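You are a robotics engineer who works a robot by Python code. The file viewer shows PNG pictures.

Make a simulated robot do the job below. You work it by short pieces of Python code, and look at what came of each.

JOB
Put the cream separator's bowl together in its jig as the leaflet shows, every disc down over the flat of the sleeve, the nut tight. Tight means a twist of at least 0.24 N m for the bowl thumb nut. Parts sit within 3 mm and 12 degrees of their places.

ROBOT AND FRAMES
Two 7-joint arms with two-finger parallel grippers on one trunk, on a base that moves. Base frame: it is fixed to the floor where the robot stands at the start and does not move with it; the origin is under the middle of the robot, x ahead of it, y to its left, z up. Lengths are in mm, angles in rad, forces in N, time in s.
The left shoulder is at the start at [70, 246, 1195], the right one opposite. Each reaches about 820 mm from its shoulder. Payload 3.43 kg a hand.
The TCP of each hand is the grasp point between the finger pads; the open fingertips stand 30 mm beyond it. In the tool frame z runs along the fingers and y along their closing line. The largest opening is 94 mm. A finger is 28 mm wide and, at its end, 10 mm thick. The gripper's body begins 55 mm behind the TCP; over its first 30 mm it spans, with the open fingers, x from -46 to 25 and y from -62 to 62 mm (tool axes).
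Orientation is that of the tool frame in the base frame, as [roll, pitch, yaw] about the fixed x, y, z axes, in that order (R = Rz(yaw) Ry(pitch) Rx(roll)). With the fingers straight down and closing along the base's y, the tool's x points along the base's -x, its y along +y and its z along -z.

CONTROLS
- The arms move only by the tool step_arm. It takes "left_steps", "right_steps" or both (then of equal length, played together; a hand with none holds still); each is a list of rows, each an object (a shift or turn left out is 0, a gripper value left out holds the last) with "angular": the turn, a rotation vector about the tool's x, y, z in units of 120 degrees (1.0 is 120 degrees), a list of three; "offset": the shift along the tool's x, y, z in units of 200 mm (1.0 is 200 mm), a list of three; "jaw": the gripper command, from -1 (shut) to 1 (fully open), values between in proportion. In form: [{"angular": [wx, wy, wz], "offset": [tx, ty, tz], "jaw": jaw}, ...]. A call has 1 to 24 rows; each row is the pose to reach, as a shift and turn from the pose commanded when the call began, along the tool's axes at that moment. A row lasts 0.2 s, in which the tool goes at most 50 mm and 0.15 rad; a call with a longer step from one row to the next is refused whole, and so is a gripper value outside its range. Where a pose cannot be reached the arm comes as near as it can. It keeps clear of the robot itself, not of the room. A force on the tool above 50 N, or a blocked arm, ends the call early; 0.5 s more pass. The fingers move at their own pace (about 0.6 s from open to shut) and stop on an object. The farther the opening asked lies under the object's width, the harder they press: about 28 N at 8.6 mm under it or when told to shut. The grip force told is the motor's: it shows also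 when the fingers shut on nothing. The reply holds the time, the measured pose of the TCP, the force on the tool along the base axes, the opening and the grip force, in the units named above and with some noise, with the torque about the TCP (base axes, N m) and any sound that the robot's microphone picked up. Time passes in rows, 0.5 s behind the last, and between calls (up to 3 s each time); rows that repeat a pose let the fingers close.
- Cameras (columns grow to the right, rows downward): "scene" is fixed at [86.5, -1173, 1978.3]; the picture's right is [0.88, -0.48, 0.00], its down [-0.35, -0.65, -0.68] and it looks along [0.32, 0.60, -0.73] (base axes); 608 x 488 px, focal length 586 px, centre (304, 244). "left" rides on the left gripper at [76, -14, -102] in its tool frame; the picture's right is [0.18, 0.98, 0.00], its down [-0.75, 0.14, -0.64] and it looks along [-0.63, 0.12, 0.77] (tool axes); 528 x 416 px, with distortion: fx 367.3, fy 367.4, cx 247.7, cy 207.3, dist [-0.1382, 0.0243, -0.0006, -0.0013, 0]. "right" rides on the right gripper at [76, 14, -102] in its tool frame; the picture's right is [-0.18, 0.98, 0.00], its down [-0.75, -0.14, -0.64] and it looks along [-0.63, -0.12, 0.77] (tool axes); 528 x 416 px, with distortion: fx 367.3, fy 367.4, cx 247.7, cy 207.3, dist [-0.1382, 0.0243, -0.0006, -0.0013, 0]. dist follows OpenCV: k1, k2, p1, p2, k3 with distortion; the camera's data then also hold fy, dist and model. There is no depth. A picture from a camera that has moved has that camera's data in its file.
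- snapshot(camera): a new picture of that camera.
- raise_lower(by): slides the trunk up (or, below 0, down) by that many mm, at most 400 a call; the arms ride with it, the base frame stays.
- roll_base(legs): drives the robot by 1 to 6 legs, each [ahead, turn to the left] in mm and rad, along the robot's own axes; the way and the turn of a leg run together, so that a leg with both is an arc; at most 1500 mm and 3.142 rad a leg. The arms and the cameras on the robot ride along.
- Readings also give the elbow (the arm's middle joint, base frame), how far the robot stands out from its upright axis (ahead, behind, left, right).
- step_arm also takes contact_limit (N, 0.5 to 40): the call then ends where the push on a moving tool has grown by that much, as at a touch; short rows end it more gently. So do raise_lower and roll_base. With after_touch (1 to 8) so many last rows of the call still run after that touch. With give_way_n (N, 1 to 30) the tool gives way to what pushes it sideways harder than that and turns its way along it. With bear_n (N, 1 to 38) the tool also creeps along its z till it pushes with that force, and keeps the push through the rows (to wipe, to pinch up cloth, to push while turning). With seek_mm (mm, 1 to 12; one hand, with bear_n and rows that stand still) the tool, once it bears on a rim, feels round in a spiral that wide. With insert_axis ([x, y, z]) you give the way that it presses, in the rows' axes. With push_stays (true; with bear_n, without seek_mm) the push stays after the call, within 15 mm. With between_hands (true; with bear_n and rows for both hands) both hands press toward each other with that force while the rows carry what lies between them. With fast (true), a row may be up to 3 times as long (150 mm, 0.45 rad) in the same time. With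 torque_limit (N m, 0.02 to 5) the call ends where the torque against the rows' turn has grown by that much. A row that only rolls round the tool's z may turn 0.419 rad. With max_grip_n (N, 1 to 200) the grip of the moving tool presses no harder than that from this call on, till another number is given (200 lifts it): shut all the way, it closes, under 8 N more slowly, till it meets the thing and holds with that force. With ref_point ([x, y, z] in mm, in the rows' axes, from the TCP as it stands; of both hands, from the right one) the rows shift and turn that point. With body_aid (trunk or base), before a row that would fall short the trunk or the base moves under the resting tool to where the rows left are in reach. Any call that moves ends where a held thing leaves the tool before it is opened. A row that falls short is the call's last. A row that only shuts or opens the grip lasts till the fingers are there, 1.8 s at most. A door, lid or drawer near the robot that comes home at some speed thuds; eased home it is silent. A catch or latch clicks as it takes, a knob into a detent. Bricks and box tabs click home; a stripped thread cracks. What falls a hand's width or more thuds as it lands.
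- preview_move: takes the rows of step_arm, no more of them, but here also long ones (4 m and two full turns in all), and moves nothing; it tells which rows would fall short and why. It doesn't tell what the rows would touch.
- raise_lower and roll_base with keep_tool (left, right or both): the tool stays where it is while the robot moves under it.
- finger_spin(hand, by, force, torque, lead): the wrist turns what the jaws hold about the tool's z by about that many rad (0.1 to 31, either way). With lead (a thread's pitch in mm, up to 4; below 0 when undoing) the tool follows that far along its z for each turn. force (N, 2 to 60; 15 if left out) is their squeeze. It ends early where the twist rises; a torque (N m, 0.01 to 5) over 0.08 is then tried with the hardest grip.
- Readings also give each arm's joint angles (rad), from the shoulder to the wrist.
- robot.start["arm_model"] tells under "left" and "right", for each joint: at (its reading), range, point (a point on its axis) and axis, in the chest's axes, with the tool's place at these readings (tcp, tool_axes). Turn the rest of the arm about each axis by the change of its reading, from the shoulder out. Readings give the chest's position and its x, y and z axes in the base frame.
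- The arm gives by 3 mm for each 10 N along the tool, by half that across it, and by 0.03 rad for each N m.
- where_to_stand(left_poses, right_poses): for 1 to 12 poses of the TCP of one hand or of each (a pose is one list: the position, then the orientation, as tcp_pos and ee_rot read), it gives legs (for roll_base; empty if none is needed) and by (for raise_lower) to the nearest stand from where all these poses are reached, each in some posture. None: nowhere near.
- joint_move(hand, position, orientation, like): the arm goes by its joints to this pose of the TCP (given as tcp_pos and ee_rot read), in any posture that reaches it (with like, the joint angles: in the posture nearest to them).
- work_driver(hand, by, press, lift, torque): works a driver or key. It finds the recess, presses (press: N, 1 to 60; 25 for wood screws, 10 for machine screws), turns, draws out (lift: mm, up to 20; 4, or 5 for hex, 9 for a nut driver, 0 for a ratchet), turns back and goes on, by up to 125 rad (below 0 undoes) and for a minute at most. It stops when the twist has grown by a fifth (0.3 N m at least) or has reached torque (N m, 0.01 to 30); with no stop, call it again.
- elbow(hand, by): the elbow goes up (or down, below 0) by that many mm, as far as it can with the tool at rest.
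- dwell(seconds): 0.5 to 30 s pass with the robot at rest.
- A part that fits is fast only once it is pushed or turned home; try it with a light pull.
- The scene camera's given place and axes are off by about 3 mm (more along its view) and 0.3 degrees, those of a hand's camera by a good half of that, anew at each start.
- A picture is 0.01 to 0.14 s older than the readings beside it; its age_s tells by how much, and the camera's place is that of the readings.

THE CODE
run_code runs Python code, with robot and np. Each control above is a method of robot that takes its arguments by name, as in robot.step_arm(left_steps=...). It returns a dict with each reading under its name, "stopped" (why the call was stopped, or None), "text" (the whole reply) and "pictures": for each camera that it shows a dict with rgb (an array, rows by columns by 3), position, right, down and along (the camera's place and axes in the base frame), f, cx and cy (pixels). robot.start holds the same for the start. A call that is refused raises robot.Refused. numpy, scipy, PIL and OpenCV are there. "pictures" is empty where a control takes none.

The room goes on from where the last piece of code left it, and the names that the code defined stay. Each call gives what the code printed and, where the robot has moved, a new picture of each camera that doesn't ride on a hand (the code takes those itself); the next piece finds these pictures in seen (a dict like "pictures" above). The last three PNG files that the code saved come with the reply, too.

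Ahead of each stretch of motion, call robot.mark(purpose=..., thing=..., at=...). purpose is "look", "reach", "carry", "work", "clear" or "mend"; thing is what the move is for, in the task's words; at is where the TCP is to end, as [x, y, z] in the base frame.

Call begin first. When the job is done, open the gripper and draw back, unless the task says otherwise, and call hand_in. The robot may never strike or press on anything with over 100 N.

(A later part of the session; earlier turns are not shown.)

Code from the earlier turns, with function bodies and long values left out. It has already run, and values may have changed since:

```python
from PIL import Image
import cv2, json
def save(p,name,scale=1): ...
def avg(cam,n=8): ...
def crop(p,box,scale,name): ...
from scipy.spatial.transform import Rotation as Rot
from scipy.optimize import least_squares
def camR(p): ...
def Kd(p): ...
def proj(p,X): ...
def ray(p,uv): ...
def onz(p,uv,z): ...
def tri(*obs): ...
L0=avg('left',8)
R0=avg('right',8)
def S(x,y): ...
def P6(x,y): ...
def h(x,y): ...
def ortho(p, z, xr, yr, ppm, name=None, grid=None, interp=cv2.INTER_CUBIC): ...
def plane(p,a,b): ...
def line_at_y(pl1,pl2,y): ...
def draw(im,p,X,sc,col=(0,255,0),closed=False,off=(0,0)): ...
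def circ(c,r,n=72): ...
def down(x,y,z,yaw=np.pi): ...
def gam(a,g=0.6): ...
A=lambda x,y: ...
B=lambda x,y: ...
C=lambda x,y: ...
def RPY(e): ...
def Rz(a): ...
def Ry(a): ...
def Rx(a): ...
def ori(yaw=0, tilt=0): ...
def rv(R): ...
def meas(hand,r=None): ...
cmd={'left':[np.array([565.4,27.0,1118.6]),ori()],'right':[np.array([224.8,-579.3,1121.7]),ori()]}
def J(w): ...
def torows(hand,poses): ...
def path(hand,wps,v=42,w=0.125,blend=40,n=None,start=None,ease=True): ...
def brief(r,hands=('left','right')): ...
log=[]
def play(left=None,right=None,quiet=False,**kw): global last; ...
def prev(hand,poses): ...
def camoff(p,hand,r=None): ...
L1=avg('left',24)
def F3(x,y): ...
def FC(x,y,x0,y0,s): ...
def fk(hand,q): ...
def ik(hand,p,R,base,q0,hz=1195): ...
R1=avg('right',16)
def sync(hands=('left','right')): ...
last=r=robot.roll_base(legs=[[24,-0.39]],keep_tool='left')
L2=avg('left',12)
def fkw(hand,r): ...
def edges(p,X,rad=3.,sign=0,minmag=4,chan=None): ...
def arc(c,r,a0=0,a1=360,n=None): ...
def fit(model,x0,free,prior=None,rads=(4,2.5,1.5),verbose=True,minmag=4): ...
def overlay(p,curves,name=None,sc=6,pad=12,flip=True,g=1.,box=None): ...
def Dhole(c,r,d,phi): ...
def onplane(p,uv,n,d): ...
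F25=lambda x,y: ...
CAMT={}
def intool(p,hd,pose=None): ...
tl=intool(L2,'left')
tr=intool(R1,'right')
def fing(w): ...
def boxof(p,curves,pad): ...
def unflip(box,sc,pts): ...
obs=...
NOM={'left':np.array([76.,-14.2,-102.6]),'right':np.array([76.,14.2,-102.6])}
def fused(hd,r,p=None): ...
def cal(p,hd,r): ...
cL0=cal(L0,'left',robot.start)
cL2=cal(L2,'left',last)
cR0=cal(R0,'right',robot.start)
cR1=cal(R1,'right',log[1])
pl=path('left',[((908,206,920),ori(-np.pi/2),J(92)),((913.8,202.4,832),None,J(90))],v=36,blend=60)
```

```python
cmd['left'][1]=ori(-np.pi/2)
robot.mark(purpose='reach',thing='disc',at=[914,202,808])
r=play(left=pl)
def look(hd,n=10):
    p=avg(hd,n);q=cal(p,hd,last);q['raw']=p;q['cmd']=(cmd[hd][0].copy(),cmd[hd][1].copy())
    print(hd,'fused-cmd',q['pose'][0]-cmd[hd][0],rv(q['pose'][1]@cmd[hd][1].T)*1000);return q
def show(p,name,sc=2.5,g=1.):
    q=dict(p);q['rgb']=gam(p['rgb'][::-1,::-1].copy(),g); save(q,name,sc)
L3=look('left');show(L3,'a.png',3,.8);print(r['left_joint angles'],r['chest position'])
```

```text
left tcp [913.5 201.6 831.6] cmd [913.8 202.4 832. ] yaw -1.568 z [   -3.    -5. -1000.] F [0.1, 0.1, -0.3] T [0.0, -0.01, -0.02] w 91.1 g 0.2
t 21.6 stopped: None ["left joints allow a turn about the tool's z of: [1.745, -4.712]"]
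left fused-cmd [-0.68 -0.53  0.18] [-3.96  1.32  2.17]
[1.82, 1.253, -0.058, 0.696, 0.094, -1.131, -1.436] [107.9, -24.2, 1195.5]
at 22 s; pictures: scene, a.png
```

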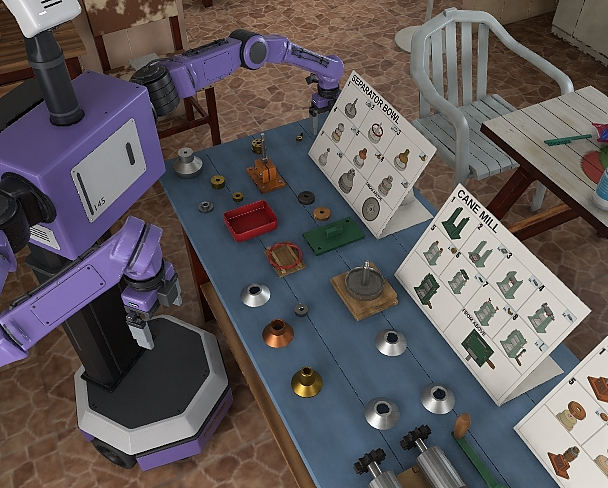

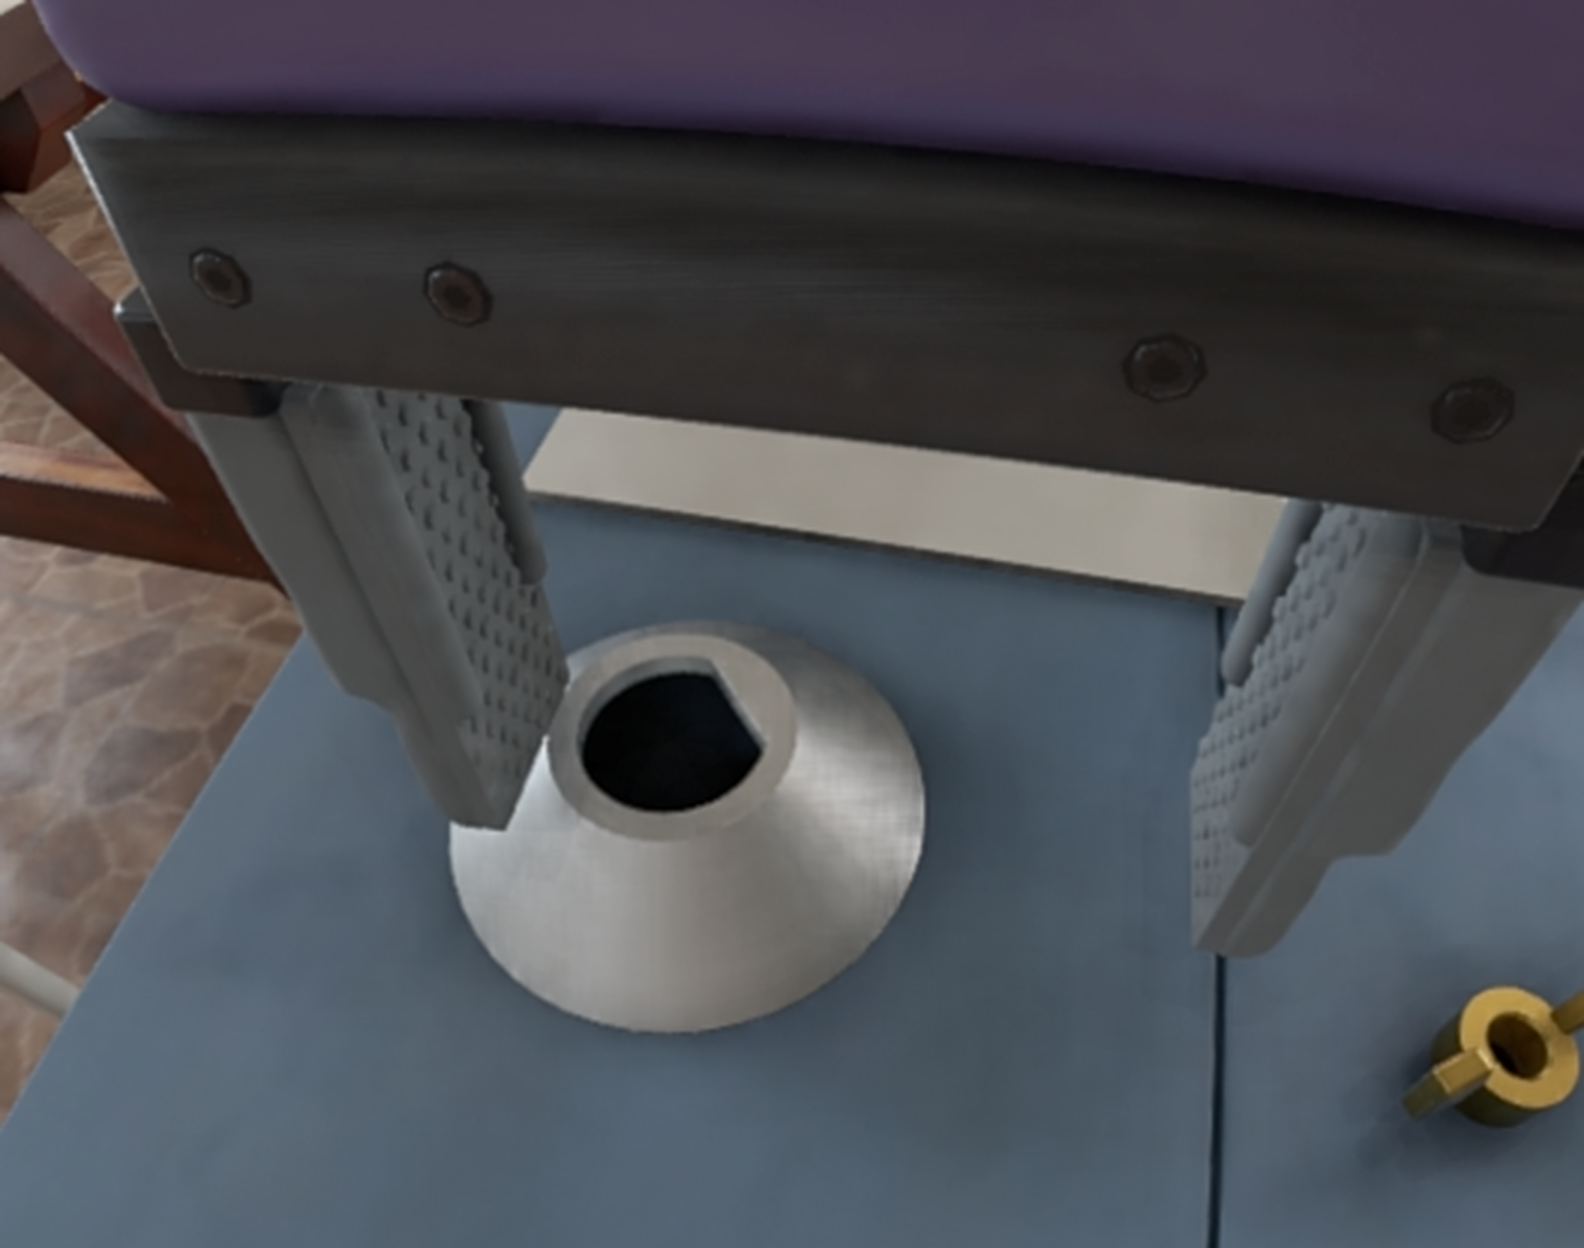

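```python
print(onz(L3,[F3(450,855),F3(925,810),F3(670,1033),F3(720,622)],779))
print('plate',onz(L3,[F3(525,487),F3(1240,598)],780),'line',onz(L3,[F3(1220,610),F3(1213,1240)],778))
print('L2 plate',onz(cL2,[F25(443,661),F25(911,749)],780),'line',onz(cL2,[F25(778,735),F25(724,1038)],778))
print('wingnut',onz(L3,[F3(1515,1043)],790),onz(cL2,[F25(859,958)],790))
Image.fromarray(np.hstack([ortho(p,779,(790,1010),(110,270),4,None,10) for p in (cL2,L3)])).save('a.png')
```

```text
[[976.96 209.87 779.  ]
 [903.95 186.89 779.  ]
 [934.43 230.31 779.  ]
 [946.62 154.46 779.  ]]
plate [[995.75 127.3  780.  ]
 [851.09 130.91 780.  ]] line [[854.48 132.88 778.  ]
 [857.28 244.7  778.  ]]
L2 plate [[996.42 128.16 780.  ]
 [803.25 131.78 780.  ]] line [[855.14 133.9  778.  ]
 [857.17 246.99 778.  ]]
wingnut [[818.28 216.39 790.  ]] [[817.5  216.64 790.  ]]
at 22 s; pictures: a.png
```

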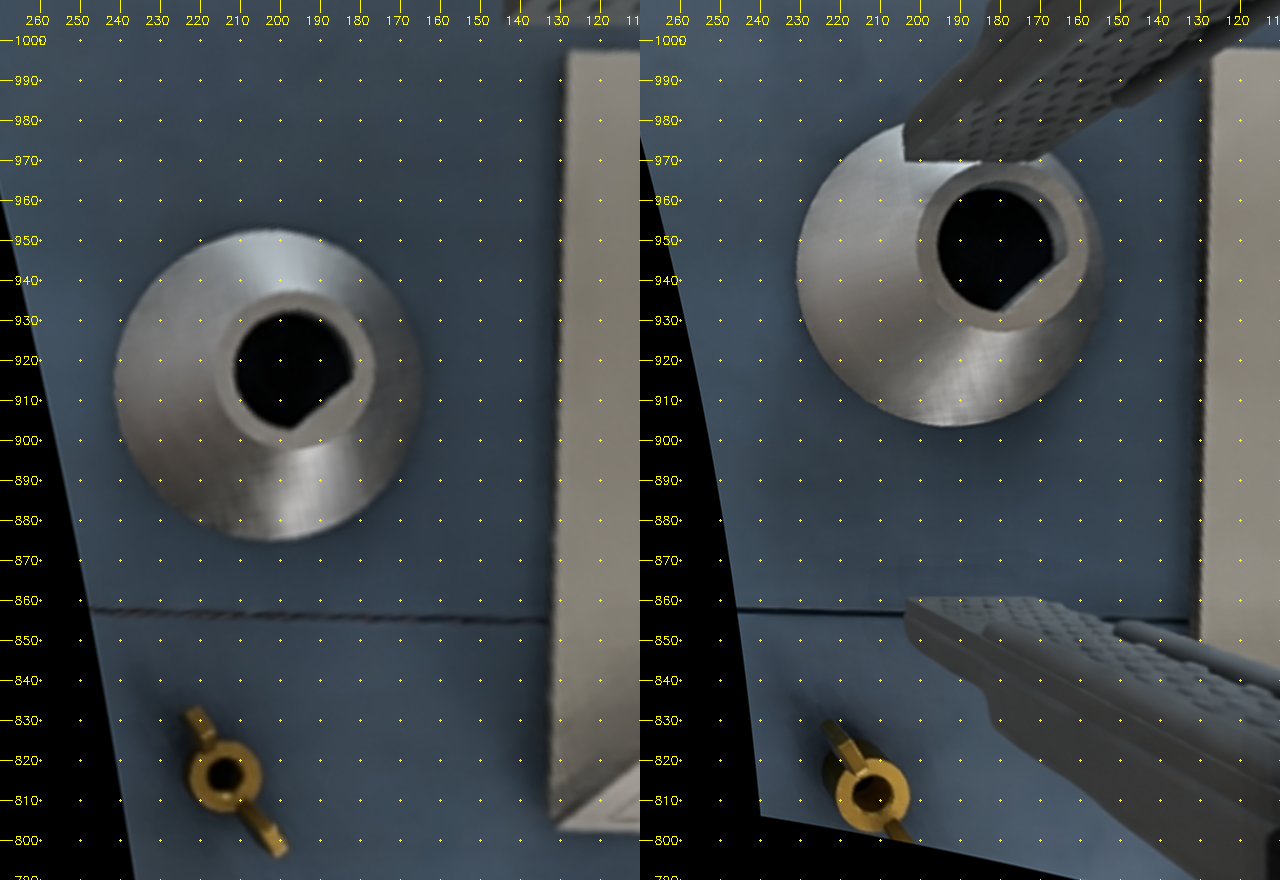

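```python
L3b=look('left'); print(np.abs(L3b['rgb'].astype(float)-L3['rgb']).mean())
def discmodel(p,rim=(100,330)):
    def m(x):
        c=(x['x'],x['y'],x['z']+x['h']);a,b=Dhole(c,x['rh'],x['d'],x['phi'])
        return [(p,arc((x['x'],x['y'],x['z']),x['r'],*rim)),(p,arc(c,x['rt'],*x.get('ta',(0,355))),dict(minmag=2)),(p,a,dict(rad=1.2)),(p,b,dict(rad=1.2))]
    return m
x=fit(lambda x:[(L3,arc((x['x'],x['y'],779),x['r'],35,250))],dict(x=942,y=192,r=38.5),['x','y','r'])
Image.fromarray(np.hstack([ortho(L3,z,(900,985),(150,235),9,None,5) for z in (779,799)])).save('a.png')
for dz in (0,-80,-130,-180):
    q,e,pts=ik('left',(942,192,807),ori(-np.pi/2),(107.5,-24.2,-0.951),np.array(last['left_joint angles']),1195+dz);print(dz,q,round(e,1),pts[3],np.linalg.norm(pts[5]-pts[1]))
prev('left',[(np.array([930,194,845.]),ori(-np.pi/2),None),(np.array([942,192,840.]),ori(-np.pi/2),None),(np.array([942,192,806.]),ori(-np.pi/2),None)])
```

```text
left fused-cmd [-0.68 -0.53  0.18] [-3.96  1.32  2.17]
3.4730735844017095
{'x': 942.39, 'y': 192.31, 'r': 38.7} rms 0.16 n 40
0 [ 1.06  1.12  0.49  0.19  0.35 -1.34 -1.41] 8.8 [ 618.93  121.2  1103.99] 626.8751187916288
-80 [ 1.8   1.21 -0.01  0.52  0.16 -1.35 -1.35] 0.0 [ 630.72  134.39 1109.11] 618.5527094065218
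-130 [ 2.21  1.2  -0.31  0.64  0.09 -1.39 -1.3 ] 0.0 [ 626.24  142.87 1100.25] 610.9943134145543
-180 [ 2.42  1.13 -0.52  0.69  0.14 -1.46 -1.28] 0.0 [ 620.74  142.15 1081.17] 607.4667363420932
left hand would fall short: row 3 (row 3: the arm is stretched; short by 32.0 mm and 0.0 rad; the last pose is in reach with the trunk moved by -50.0 mm; with body_aid the robot looks for a place from which the rows are in reach)
at 22 s; pictures: scene, a.png
```

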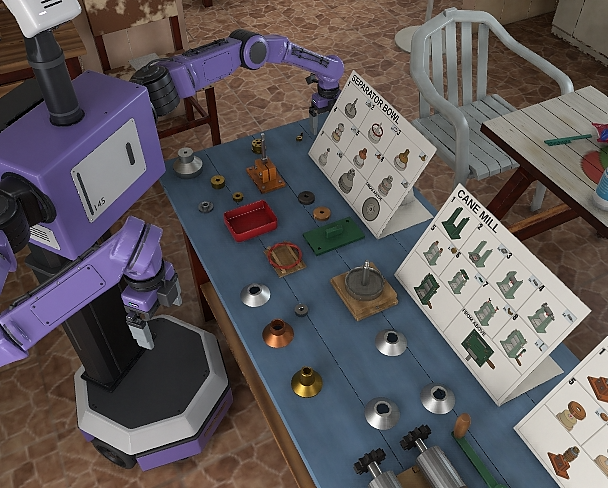

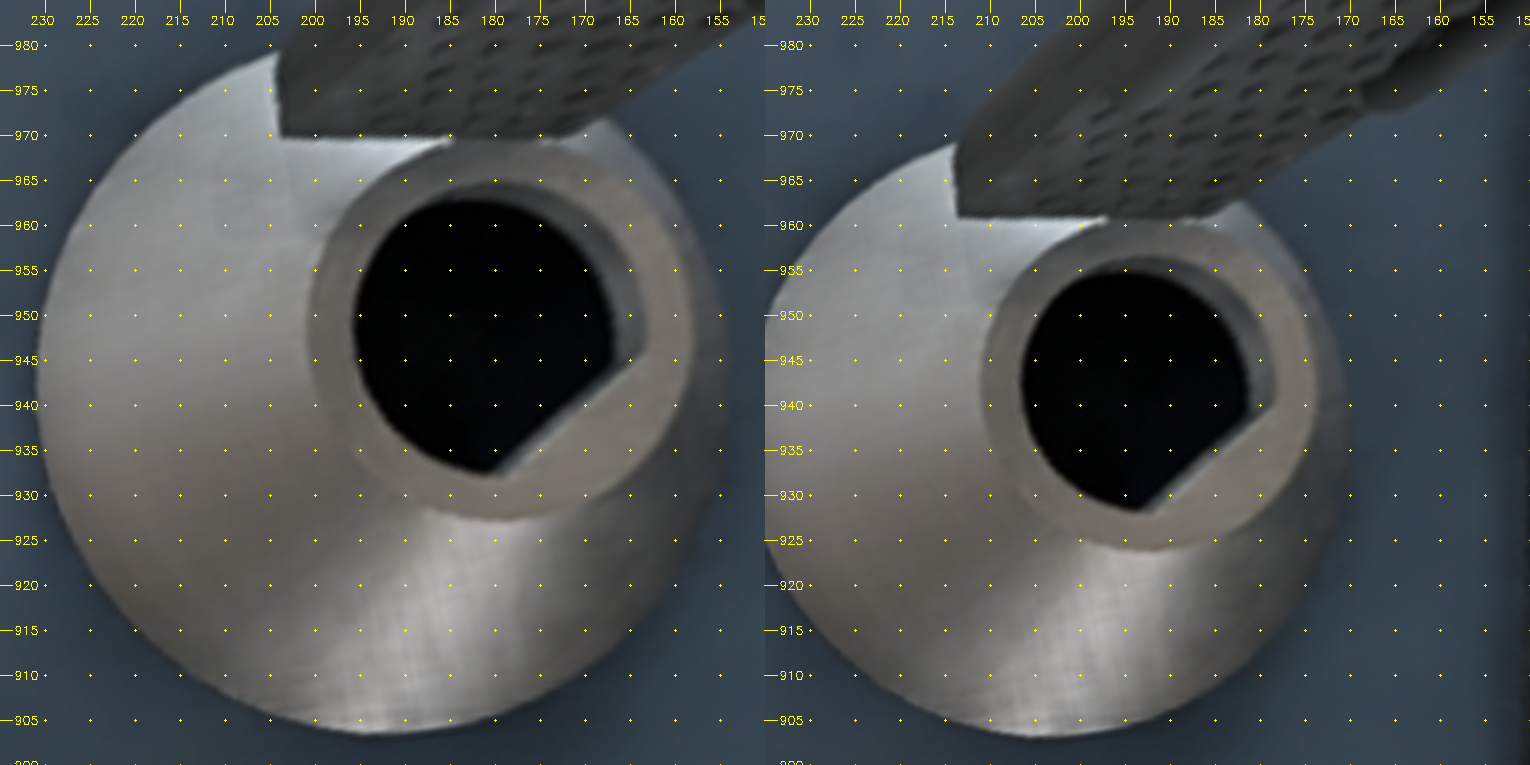

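```python
robot.mark(purpose='reach',thing='disc',at=[942,192,808])
pl=path('left',[((920,200,838),None,None),((937,193,840),None,None)],v=16,blend=10)
r=play(left=pl)
last=r=robot.raise_lower(by=-120,keep_tool='left'); print(r['text'])
L4=look('left');show(L4,'a.png',2.5,.8)
cmd['right']=list(meas('right'))
x=fit(lambda x:[(L4,arc((x['x'],x['y'],779),x['r'],30,250))],dict(x=942,y=192,r=38.5),['x','y','r'])
```

```text
left tcp [937.1 192.3 840.8] cmd [937. 193. 840.] yaw -1.568 z [   -3.    -3. -1000.] F [0.5, -0.5, 0.0] T [0.02, 0.0, -0.01] w 91.1 g 0.1
t 22.7 stopped: None ["left joints allow a turn about the tool's z of: [1.571, -4.363]"]
time_s: 25.1
left_tcp_pos: [937.1, 194.1, 839.9]
left_ee_rot: [-3.139, 0.003, 1.574]
left_force: [-0.3, -0.1, 1.3]
left_ft_torque: [-0.02, 0.0, 0.01]
left_width: 91.1
left_grasp_force: 0.0
left_joint angles: [2.435, 1.189, -0.442, 0.73, 0.002, -1.396, -1.264]
left_elbow: [621.6, 155.7, 1134.0]
right_tcp_pos: [154.2, -483.2, 973.5]
right_ee_rot: [3.138, -0.002, 2.288]
right_force: [-0.4, -0.2, -0.2]
right_ft_torque: [-0.01, 0.0, 0.0]
right_width: 94.1
right_grasp_force: 0.1
right_joint angles: [1.41, 1.126, 2.016, 2.187, -0.571, -2.354, 1.845]
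right_elbow: [-171.4, -490.3, 1064.3]
trunk travel left (down, up): [-656.0, 184.0]
robot x, y, heading: [106.7, -24.2, -0.951]
stands out: [457.0, 272.0, 862.0, 568.0]
chest position: [108.7, -24.2, 1077.3]
chest axes: [[0.5815, -0.8136, -0.0001], [0.8136, 0.5815, -0.0002], [0.0003, 0.0, 1.0]]
left fused-cmd [-0.07  1.08  0.41] [-3.25  1.52  2.77]
{'x': 942.33, 'y': 193.15, 'r': 38.66} rms 0.17 n 39
at 25 s; pictures: scene, a.png
```

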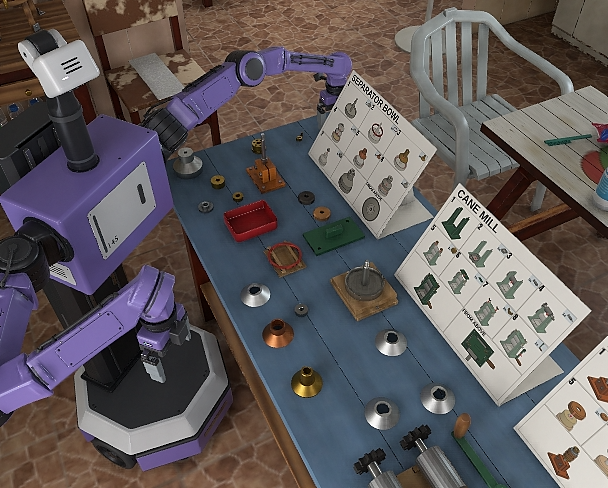

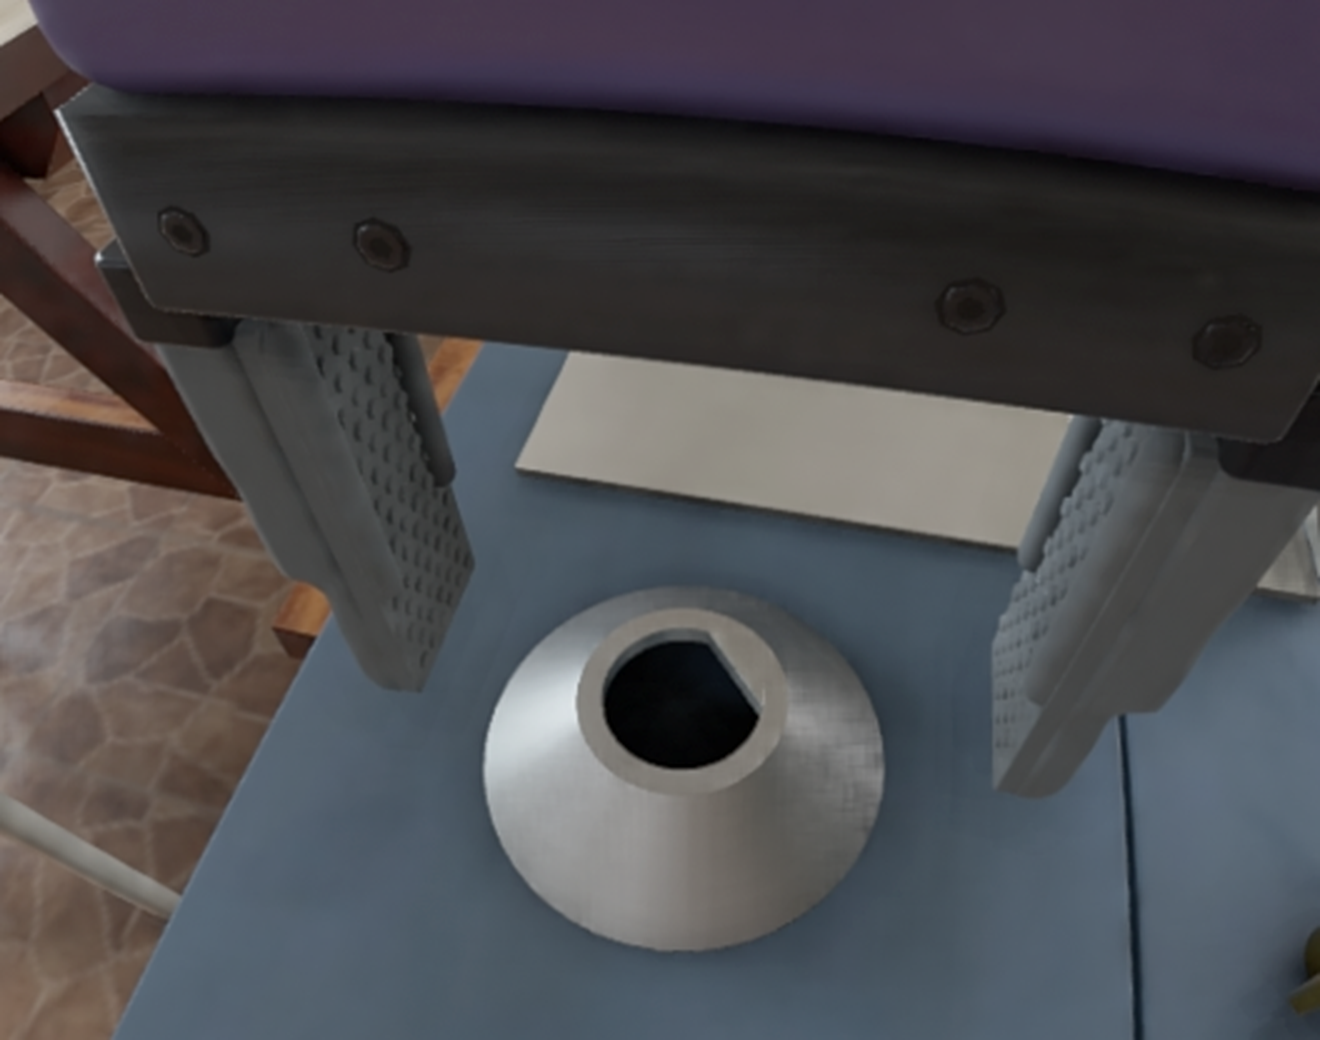

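```python
cmd['left']=[L4['pose'][0].copy(),L4['pose'][1].copy()]
Rt=ori(-np.pi/2)
pl=path('left',[((942.3,193,826),Rt,J(88)),((942.3,193,814),Rt,J(86))],v=5,blend=6,ease=False)
pl+=[(np.array([942.3,193,z]),Rt,J(86)) for z in np.arange(812.6,802,-1.2)]
print(len(pl))
r=play(left=pl,contact_limit=3)
L5=look('left');show(L5,'a.png',3,.8)
```

```text
15
left tcp [943.1 193.4 809.2] cmd [943.1 193.4 809.2] yaw -1.569 z [   -1.     6. -1000.] F [0.8, 0.1, 1.2] T [0.0, 0.03, -0.01] w 86.1 g 0.0
t 28.1 stopped: stopped in row 12 (left hand): the force on the tool changed by as much as was asked; the commanded pose now lies on the row's line, as far along as the tool got ["left joints allow a turn about the tool's z of: [1.745, -4.538]", "stopped in row 12 (left hand): the force on the tool changed by as much as was asked; the commanded pose now lies on the row's line, as far along as the tool got"]
left fused-cmd [-1.03 -0.93  0.31] [-0.67 -0.15 -0.56]
at 28 s; pictures: scene, a.png
```

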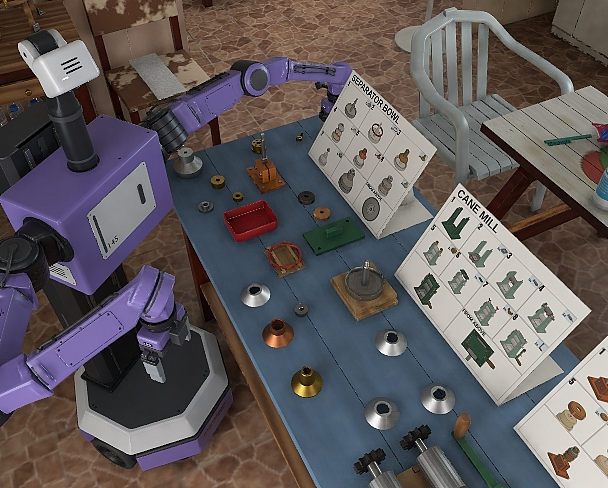

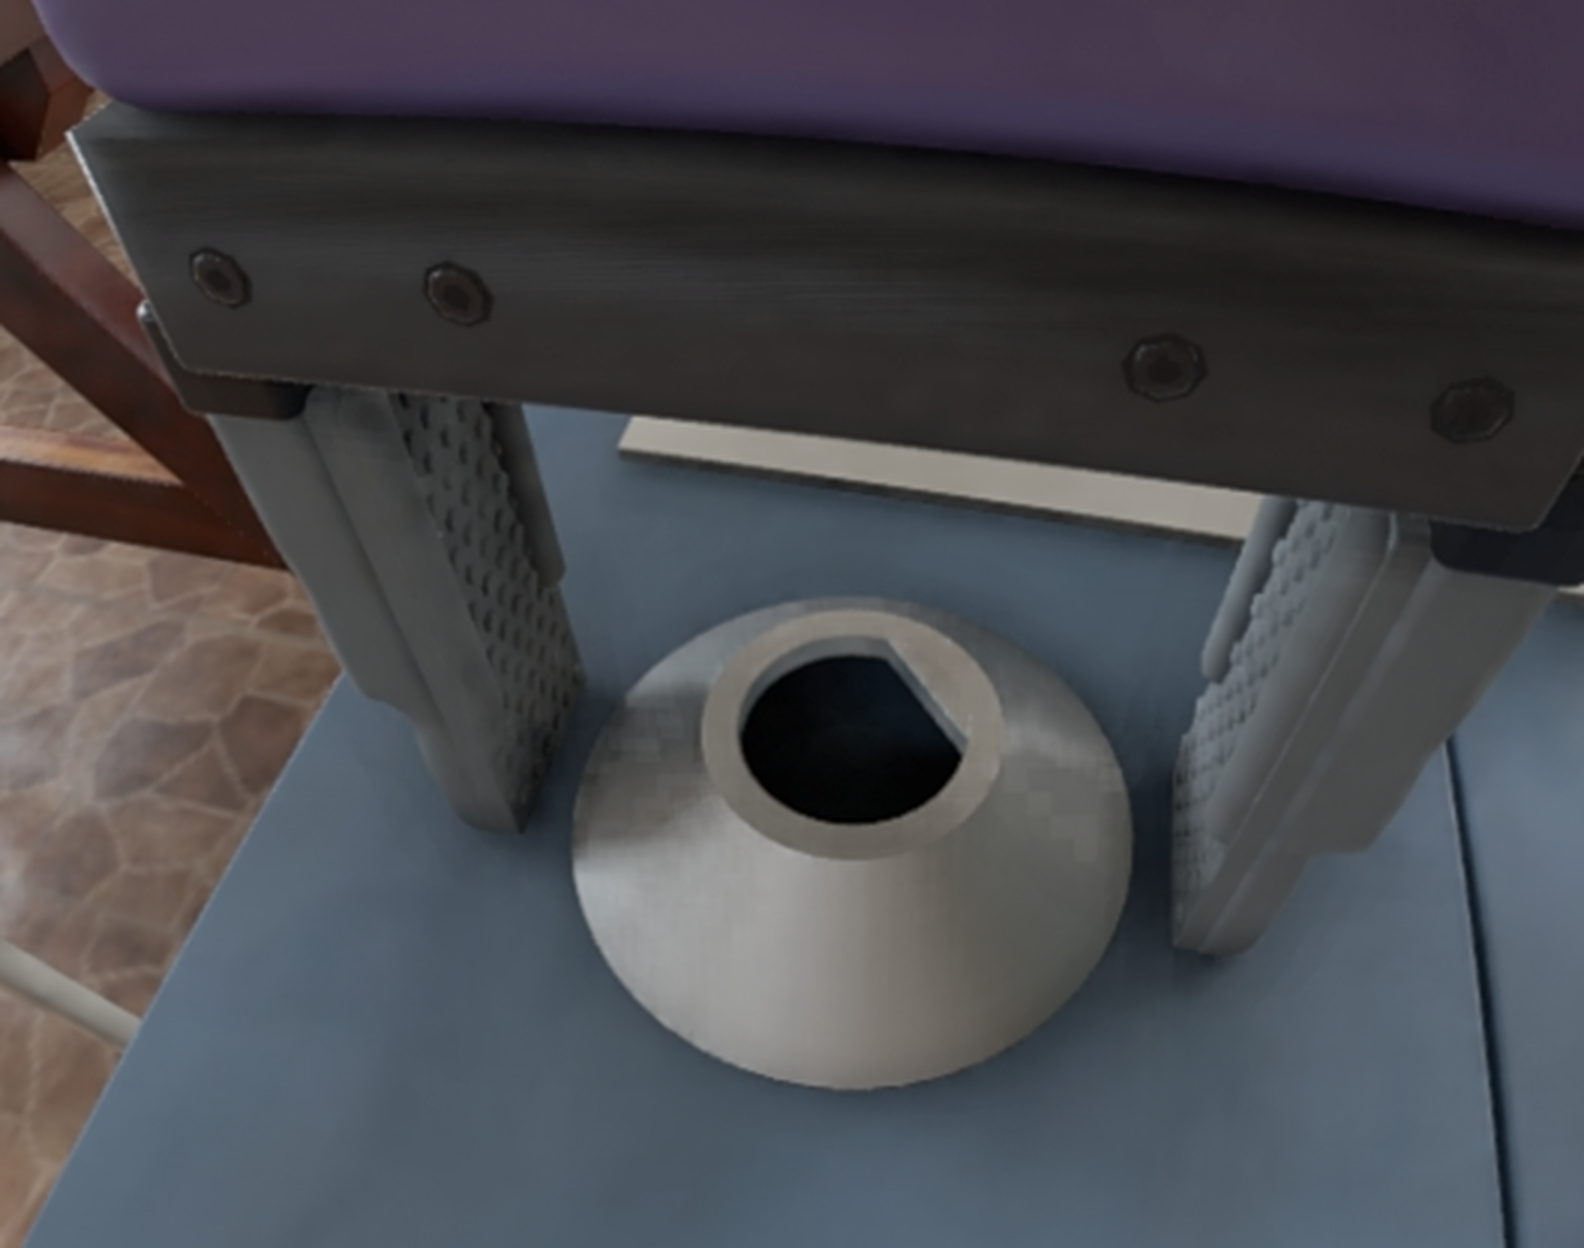

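```python
L5=look('left',24)
T5=intool(L5,'left')
def tooldisc(p,parts='rth'):
    # disc in the tool frame (z down): centre of the rim x,y,z ; tilt a (about x), b (about y); phi measured in the tool's xy
    def m(x):
        R=Rx(np.radians(x.get('a',0)))@Ry(np.radians(x.get('b',0)));o=np.array([x['x'],x['y'],x['z']]);T=lambda X:X@R.T+o
        c=(0,0,-x['h']);out=[]
        if 'r' in parts:
            for a0,a1 in x.get('rims',[(-70,70),(-135,-110),(110,135)]): out.append((p,T(arc((0,0,0),x['r'],a0,a1,int((a1-a0)/3)))))
        if 't' in parts: out.append((p,T(arc(c,x['rt'],0,355)),dict(minmag=2)))
        if 'h' in parts:
            a,b=Dhole(c,x['rh'],x['d'],x['phi']);out+=[(p,T(a),dict(rad=1.5)),(p,T(b),dict(rad=1.5))]
        return out
    return m
x0=dict(x=0,y=0,z=30,r=38.6,h=20,rt=18.7,rh=14.3,d=10.3,phi=-129.6,rims=[(-140,140)])
x=fit(tooldisc(T5,'r'),x0,['x','y','r'],rads=(6,3,2))
x=fit(tooldisc(T5,'rt'),x,['x','y','r','h','rt'],rads=(4,3,2))
x=fit(tooldisc(T5),x,['x','y','r','h','rt','rh','d','phi'],rads=(2,2,1.5))
overlay(T5,[c[1] for c in tooldisc(T5)(x)],'a.png',7,20,g=.8)
q=dict(L5);q['rgb']=gam(L5['rgb'][::-1,::-1].copy(),.7);crop(q,(230,335,340,375),14,'b.png')
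```

```text
left fused-cmd [-1.03 -0.93  0.31] [-0.67 -0.15 -0.56]
{'x': 0.34, 'y': 0.39, 'r': 38.49} rms 0.27 n 91
{'x': 0.34, 'y': 0.42, 'r': 38.48, 'h': 19.78, 'rt': 18.72} rms 0.35 n 161
code19:49: RuntimeWarning: invalid value encountered in arccos
  a=np.degrees(np.arccos(d/r));u=np.array([np.cos(np.radians(phi)),np.sin(np.radians(phi)),0]);v=np.array([-u[1],u[0],0]);hl=np.sqrt(r*r-d*d)
code19:49: RuntimeWarning: invalid value encountered in sqrt
  a=np.degrees(np.arccos(d/r));u=np.array([np.cos(np.radians(phi)),np.sin(np.radians(phi)),0]);v=np.array([-u[1],u[0],0]);hl=np.sqrt(r*r-d*d)
{'x': 0.34, 'y': 0.44, 'r': 38.49, 'h': 19.8, 'rt': 18.72, 'rh': 14.2, 'd': 10.76, 'phi': -131.36} rms 0.20 n 212
at 28 s; pictures: a.png, b.png
```

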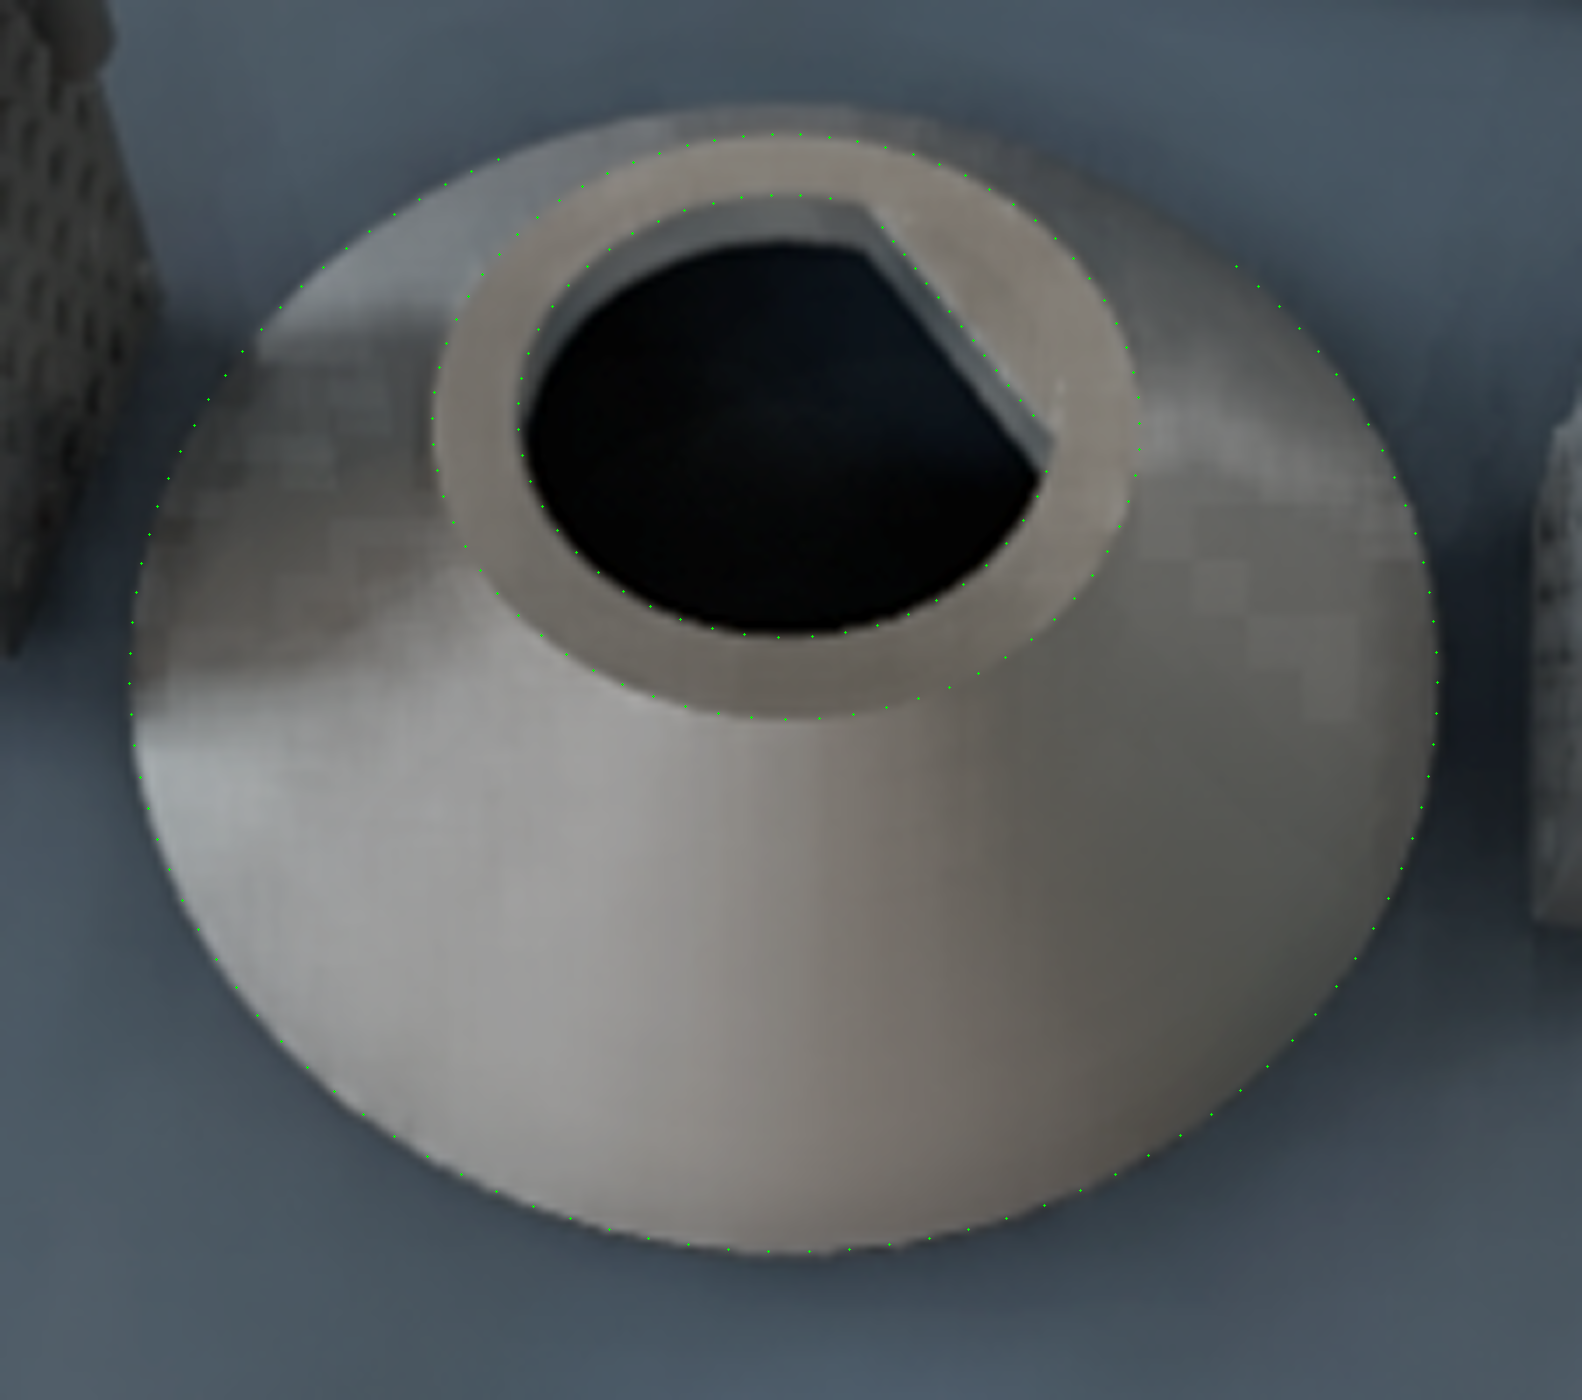

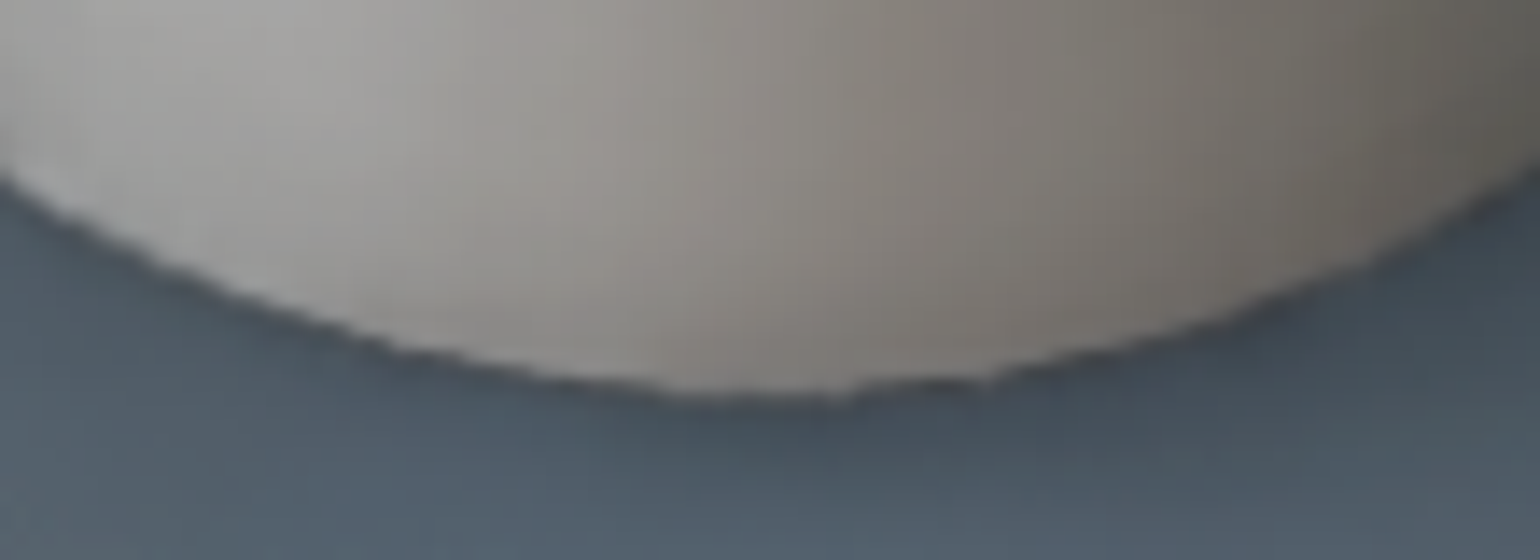

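```python
DISC=dict(r=38.5,h=19.8,rt=18.7,rh=14.2,d=10.7)
cmd['left']=[np.array([942.3,193,809.2]),ori(-np.pi/2)]
def hold(hand,j,n=1): return [(cmd[hand][0].copy(),cmd[hand][1].copy(),j)]*n
robot.mark(purpose='reach',thing='disc',at=[942,193,809])
r=play(left=hold('left',-1,1),max_grip_n=9)
L6=look('left');T6=intool(L6,'left')
x0=dict(x=0.3,y=0.2,z=30,a=0,b=0,phi=-131,**DISC)
x=fit(tooldisc(T6),x0,['x','y','z','a','b','phi'],rads=(4,2,1.5))
overlay(T6,[c[1] for c in tooldisc(T6)(x)],'a.png',5,40,g=.8);
```

```text
left tcp [942.2 190.7 816.4] cmd [942.3 193.  809.2] yaw -1.574 z [    1.    10. -1000.] F [-1.3, 1.3, 14.2] T [0.05, 0.1, -0.11] w 61.6 g 7.5
t 31.2 stopped: None ["left joints allow a turn about the tool's z of: [1.745, -4.538]"]
left fused-cmd [-0.66 -2.7   8.2 ] [ 9.68 -1.21 -2.66]
{'x': 1.87, 'y': -0.66, 'z': 29.36, 'a': 2.32, 'b': 0.19, 'phi': -132.16} rms 1.12 n 59
at 31 s; pictures: scene, a.png
```

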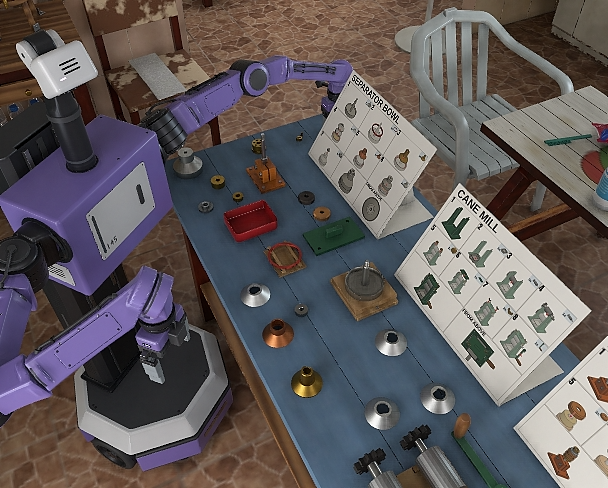

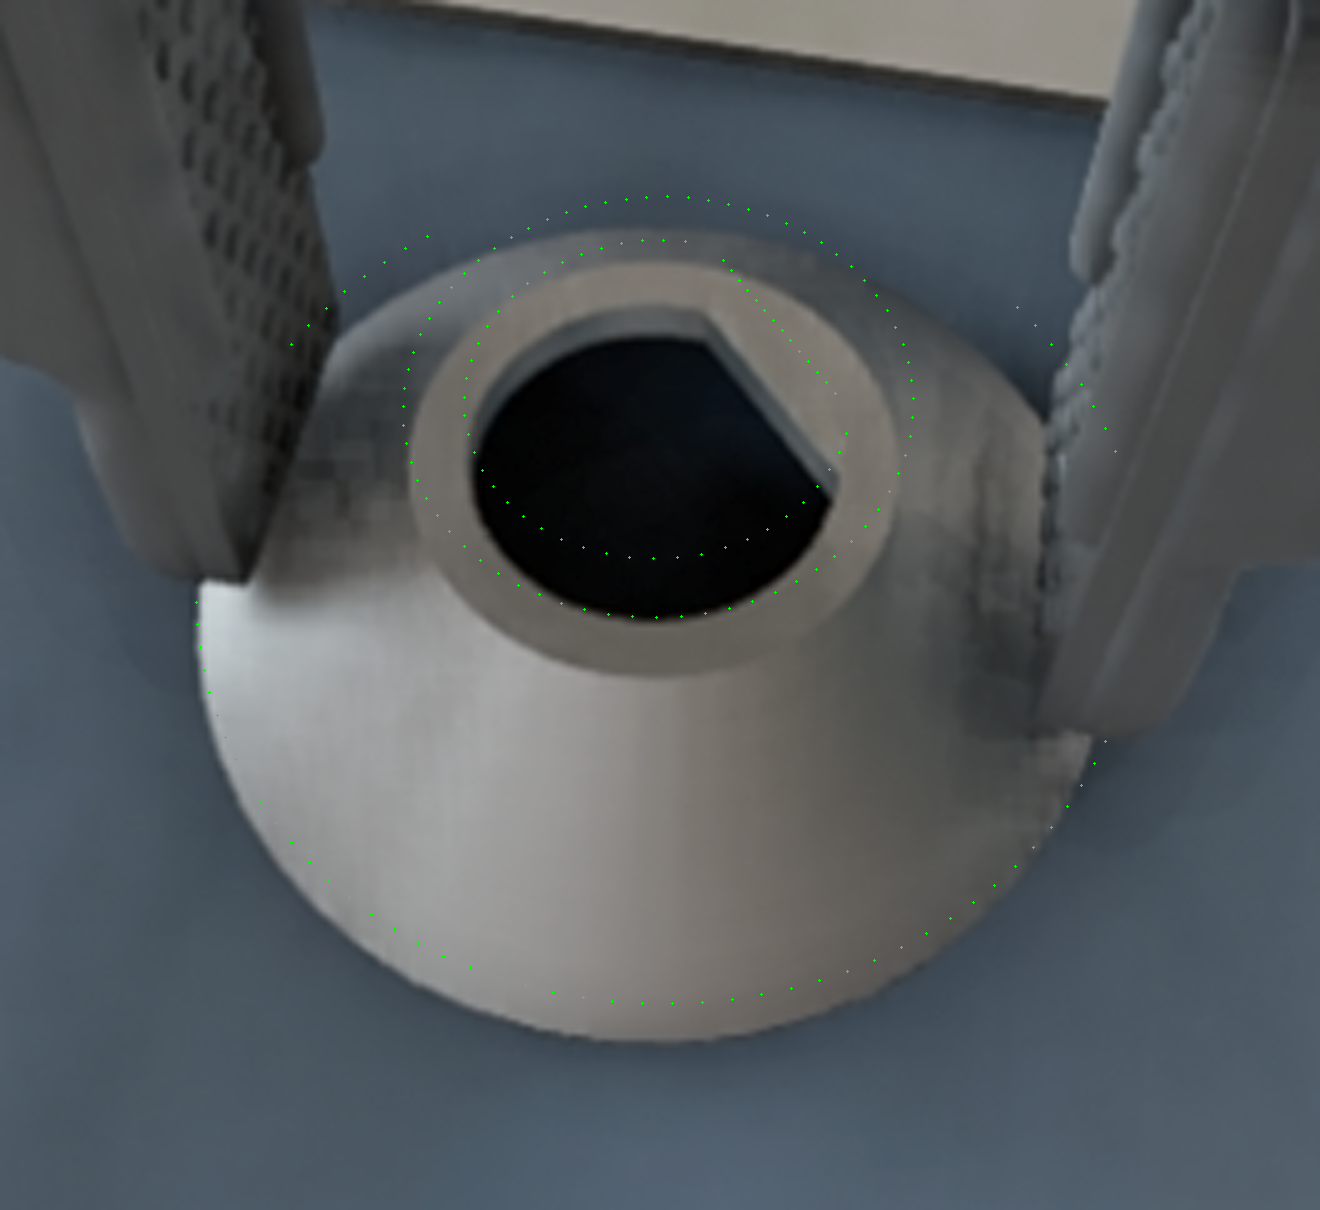

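```python
L6=look('left',24);T6=intool(L6,'left')
x0=dict(x=2,y=0.2,z=38,a=0,b=0,phi=-131,**DISC,rims=[(-60,60),(140,220)])
x=fit(tooldisc(T6,'t'),x0,['x','y','z'],rads=(6,4,2))
x=fit(tooldisc(T6),x,['x','y','z','a','b','phi'],rads=(3,2,1.5));x6=x
def tipfit(T,w,verbose=True):
    def m(x): return [(T,np.array([[xx,x['yp'],30] for xx in np.linspace(-10,11,12)])),(T,np.array([[xx,x['ym'],30] for xx in np.linspace(-10,11,12)]))]
    return fit(m,dict(yp=w/2+1,ym=-w/2-1),['yp','ym'],rads=(3,2),verbose=verbose,minmag=2)
tipfit(T6,61.6);tipfit(T5,86.1);tipfit(intool(L4,'left'),91.1);tipfit(intool(L2,'left'),94)
overlay(T6,[c[1] for c in tooldisc(T6)(x)]+fing(63.6),'a.png',6,25,g=.8)
q=dict(L5);q['rgb']=gam(L5['rgb'][::-1,::-1].copy(),.5)
a=cv2.resize(q['rgb'][215:300,135:220],None,fx=9,fy=9,interpolation=cv2.INTER_CUBIC);b=cv2.resize(q['rgb'][245:330,350:435],None,fx=9,fy=9,interpolation=cv2.INTER_CUBIC)
Image.fromarray(np.hstack([a,b])).save('b.png')
g=L5['rgb'][::-1,::-1].astype(float)
for c in (270,285,300): print(g[355:370,c-2:c+3].mean(1).round().astype(int).T)
```

```text
left fused-cmd [-0.66 -2.7   8.2 ] [ 9.68 -1.21 -2.66]
{'x': 2.55, 'y': 0.21, 'z': 37.02} rms 0.13 n 70
{'x': 2.42, 'y': 0.17, 'z': 37.13, 'a': 0.19, 'b': -0.15, 'phi': -132.82} rms 0.22 n 181
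{'yp': 31.48, 'ym': -31.47} rms 1.00 n 23
{'yp': 46.01, 'ym': -43.62} rms 0.57 n 23
{'yp': 46.22, 'ym': -46.09} rms 0.10 n 24
{'yp': 47.65, 'ym': -47.66} rms 0.52 n 22
[[114 111 110 109 107 108  95  48  42  44  44  45  47  48  49]
 [111 109 107 106 105 107  96  52  50  54  55  57  59  60  61]
 [107 105 104 104 102 105  96  56  58  64  66  67  69  71  72]]
[[102 101  99  97  95  94  93  86  51  38  38  40  42  44  46]
 [ 98  97  95  93  91  91  90  86  55  46  48  50  52  55  57]
 [ 93  92  91  89  87  87  87  85  58  52  57  59  62  65  67]]
[[90 89 87 87 85 85 70 42 38 38 39 41 42 44 45]
 [85 84 82 82 81 82 70 46 45 47 49 51 53 55 56]
 [80 79 78 77 77 80 70 50 52 56 58 60 63 65 67]]
at 31 s; pictures: a.png, b.png
```

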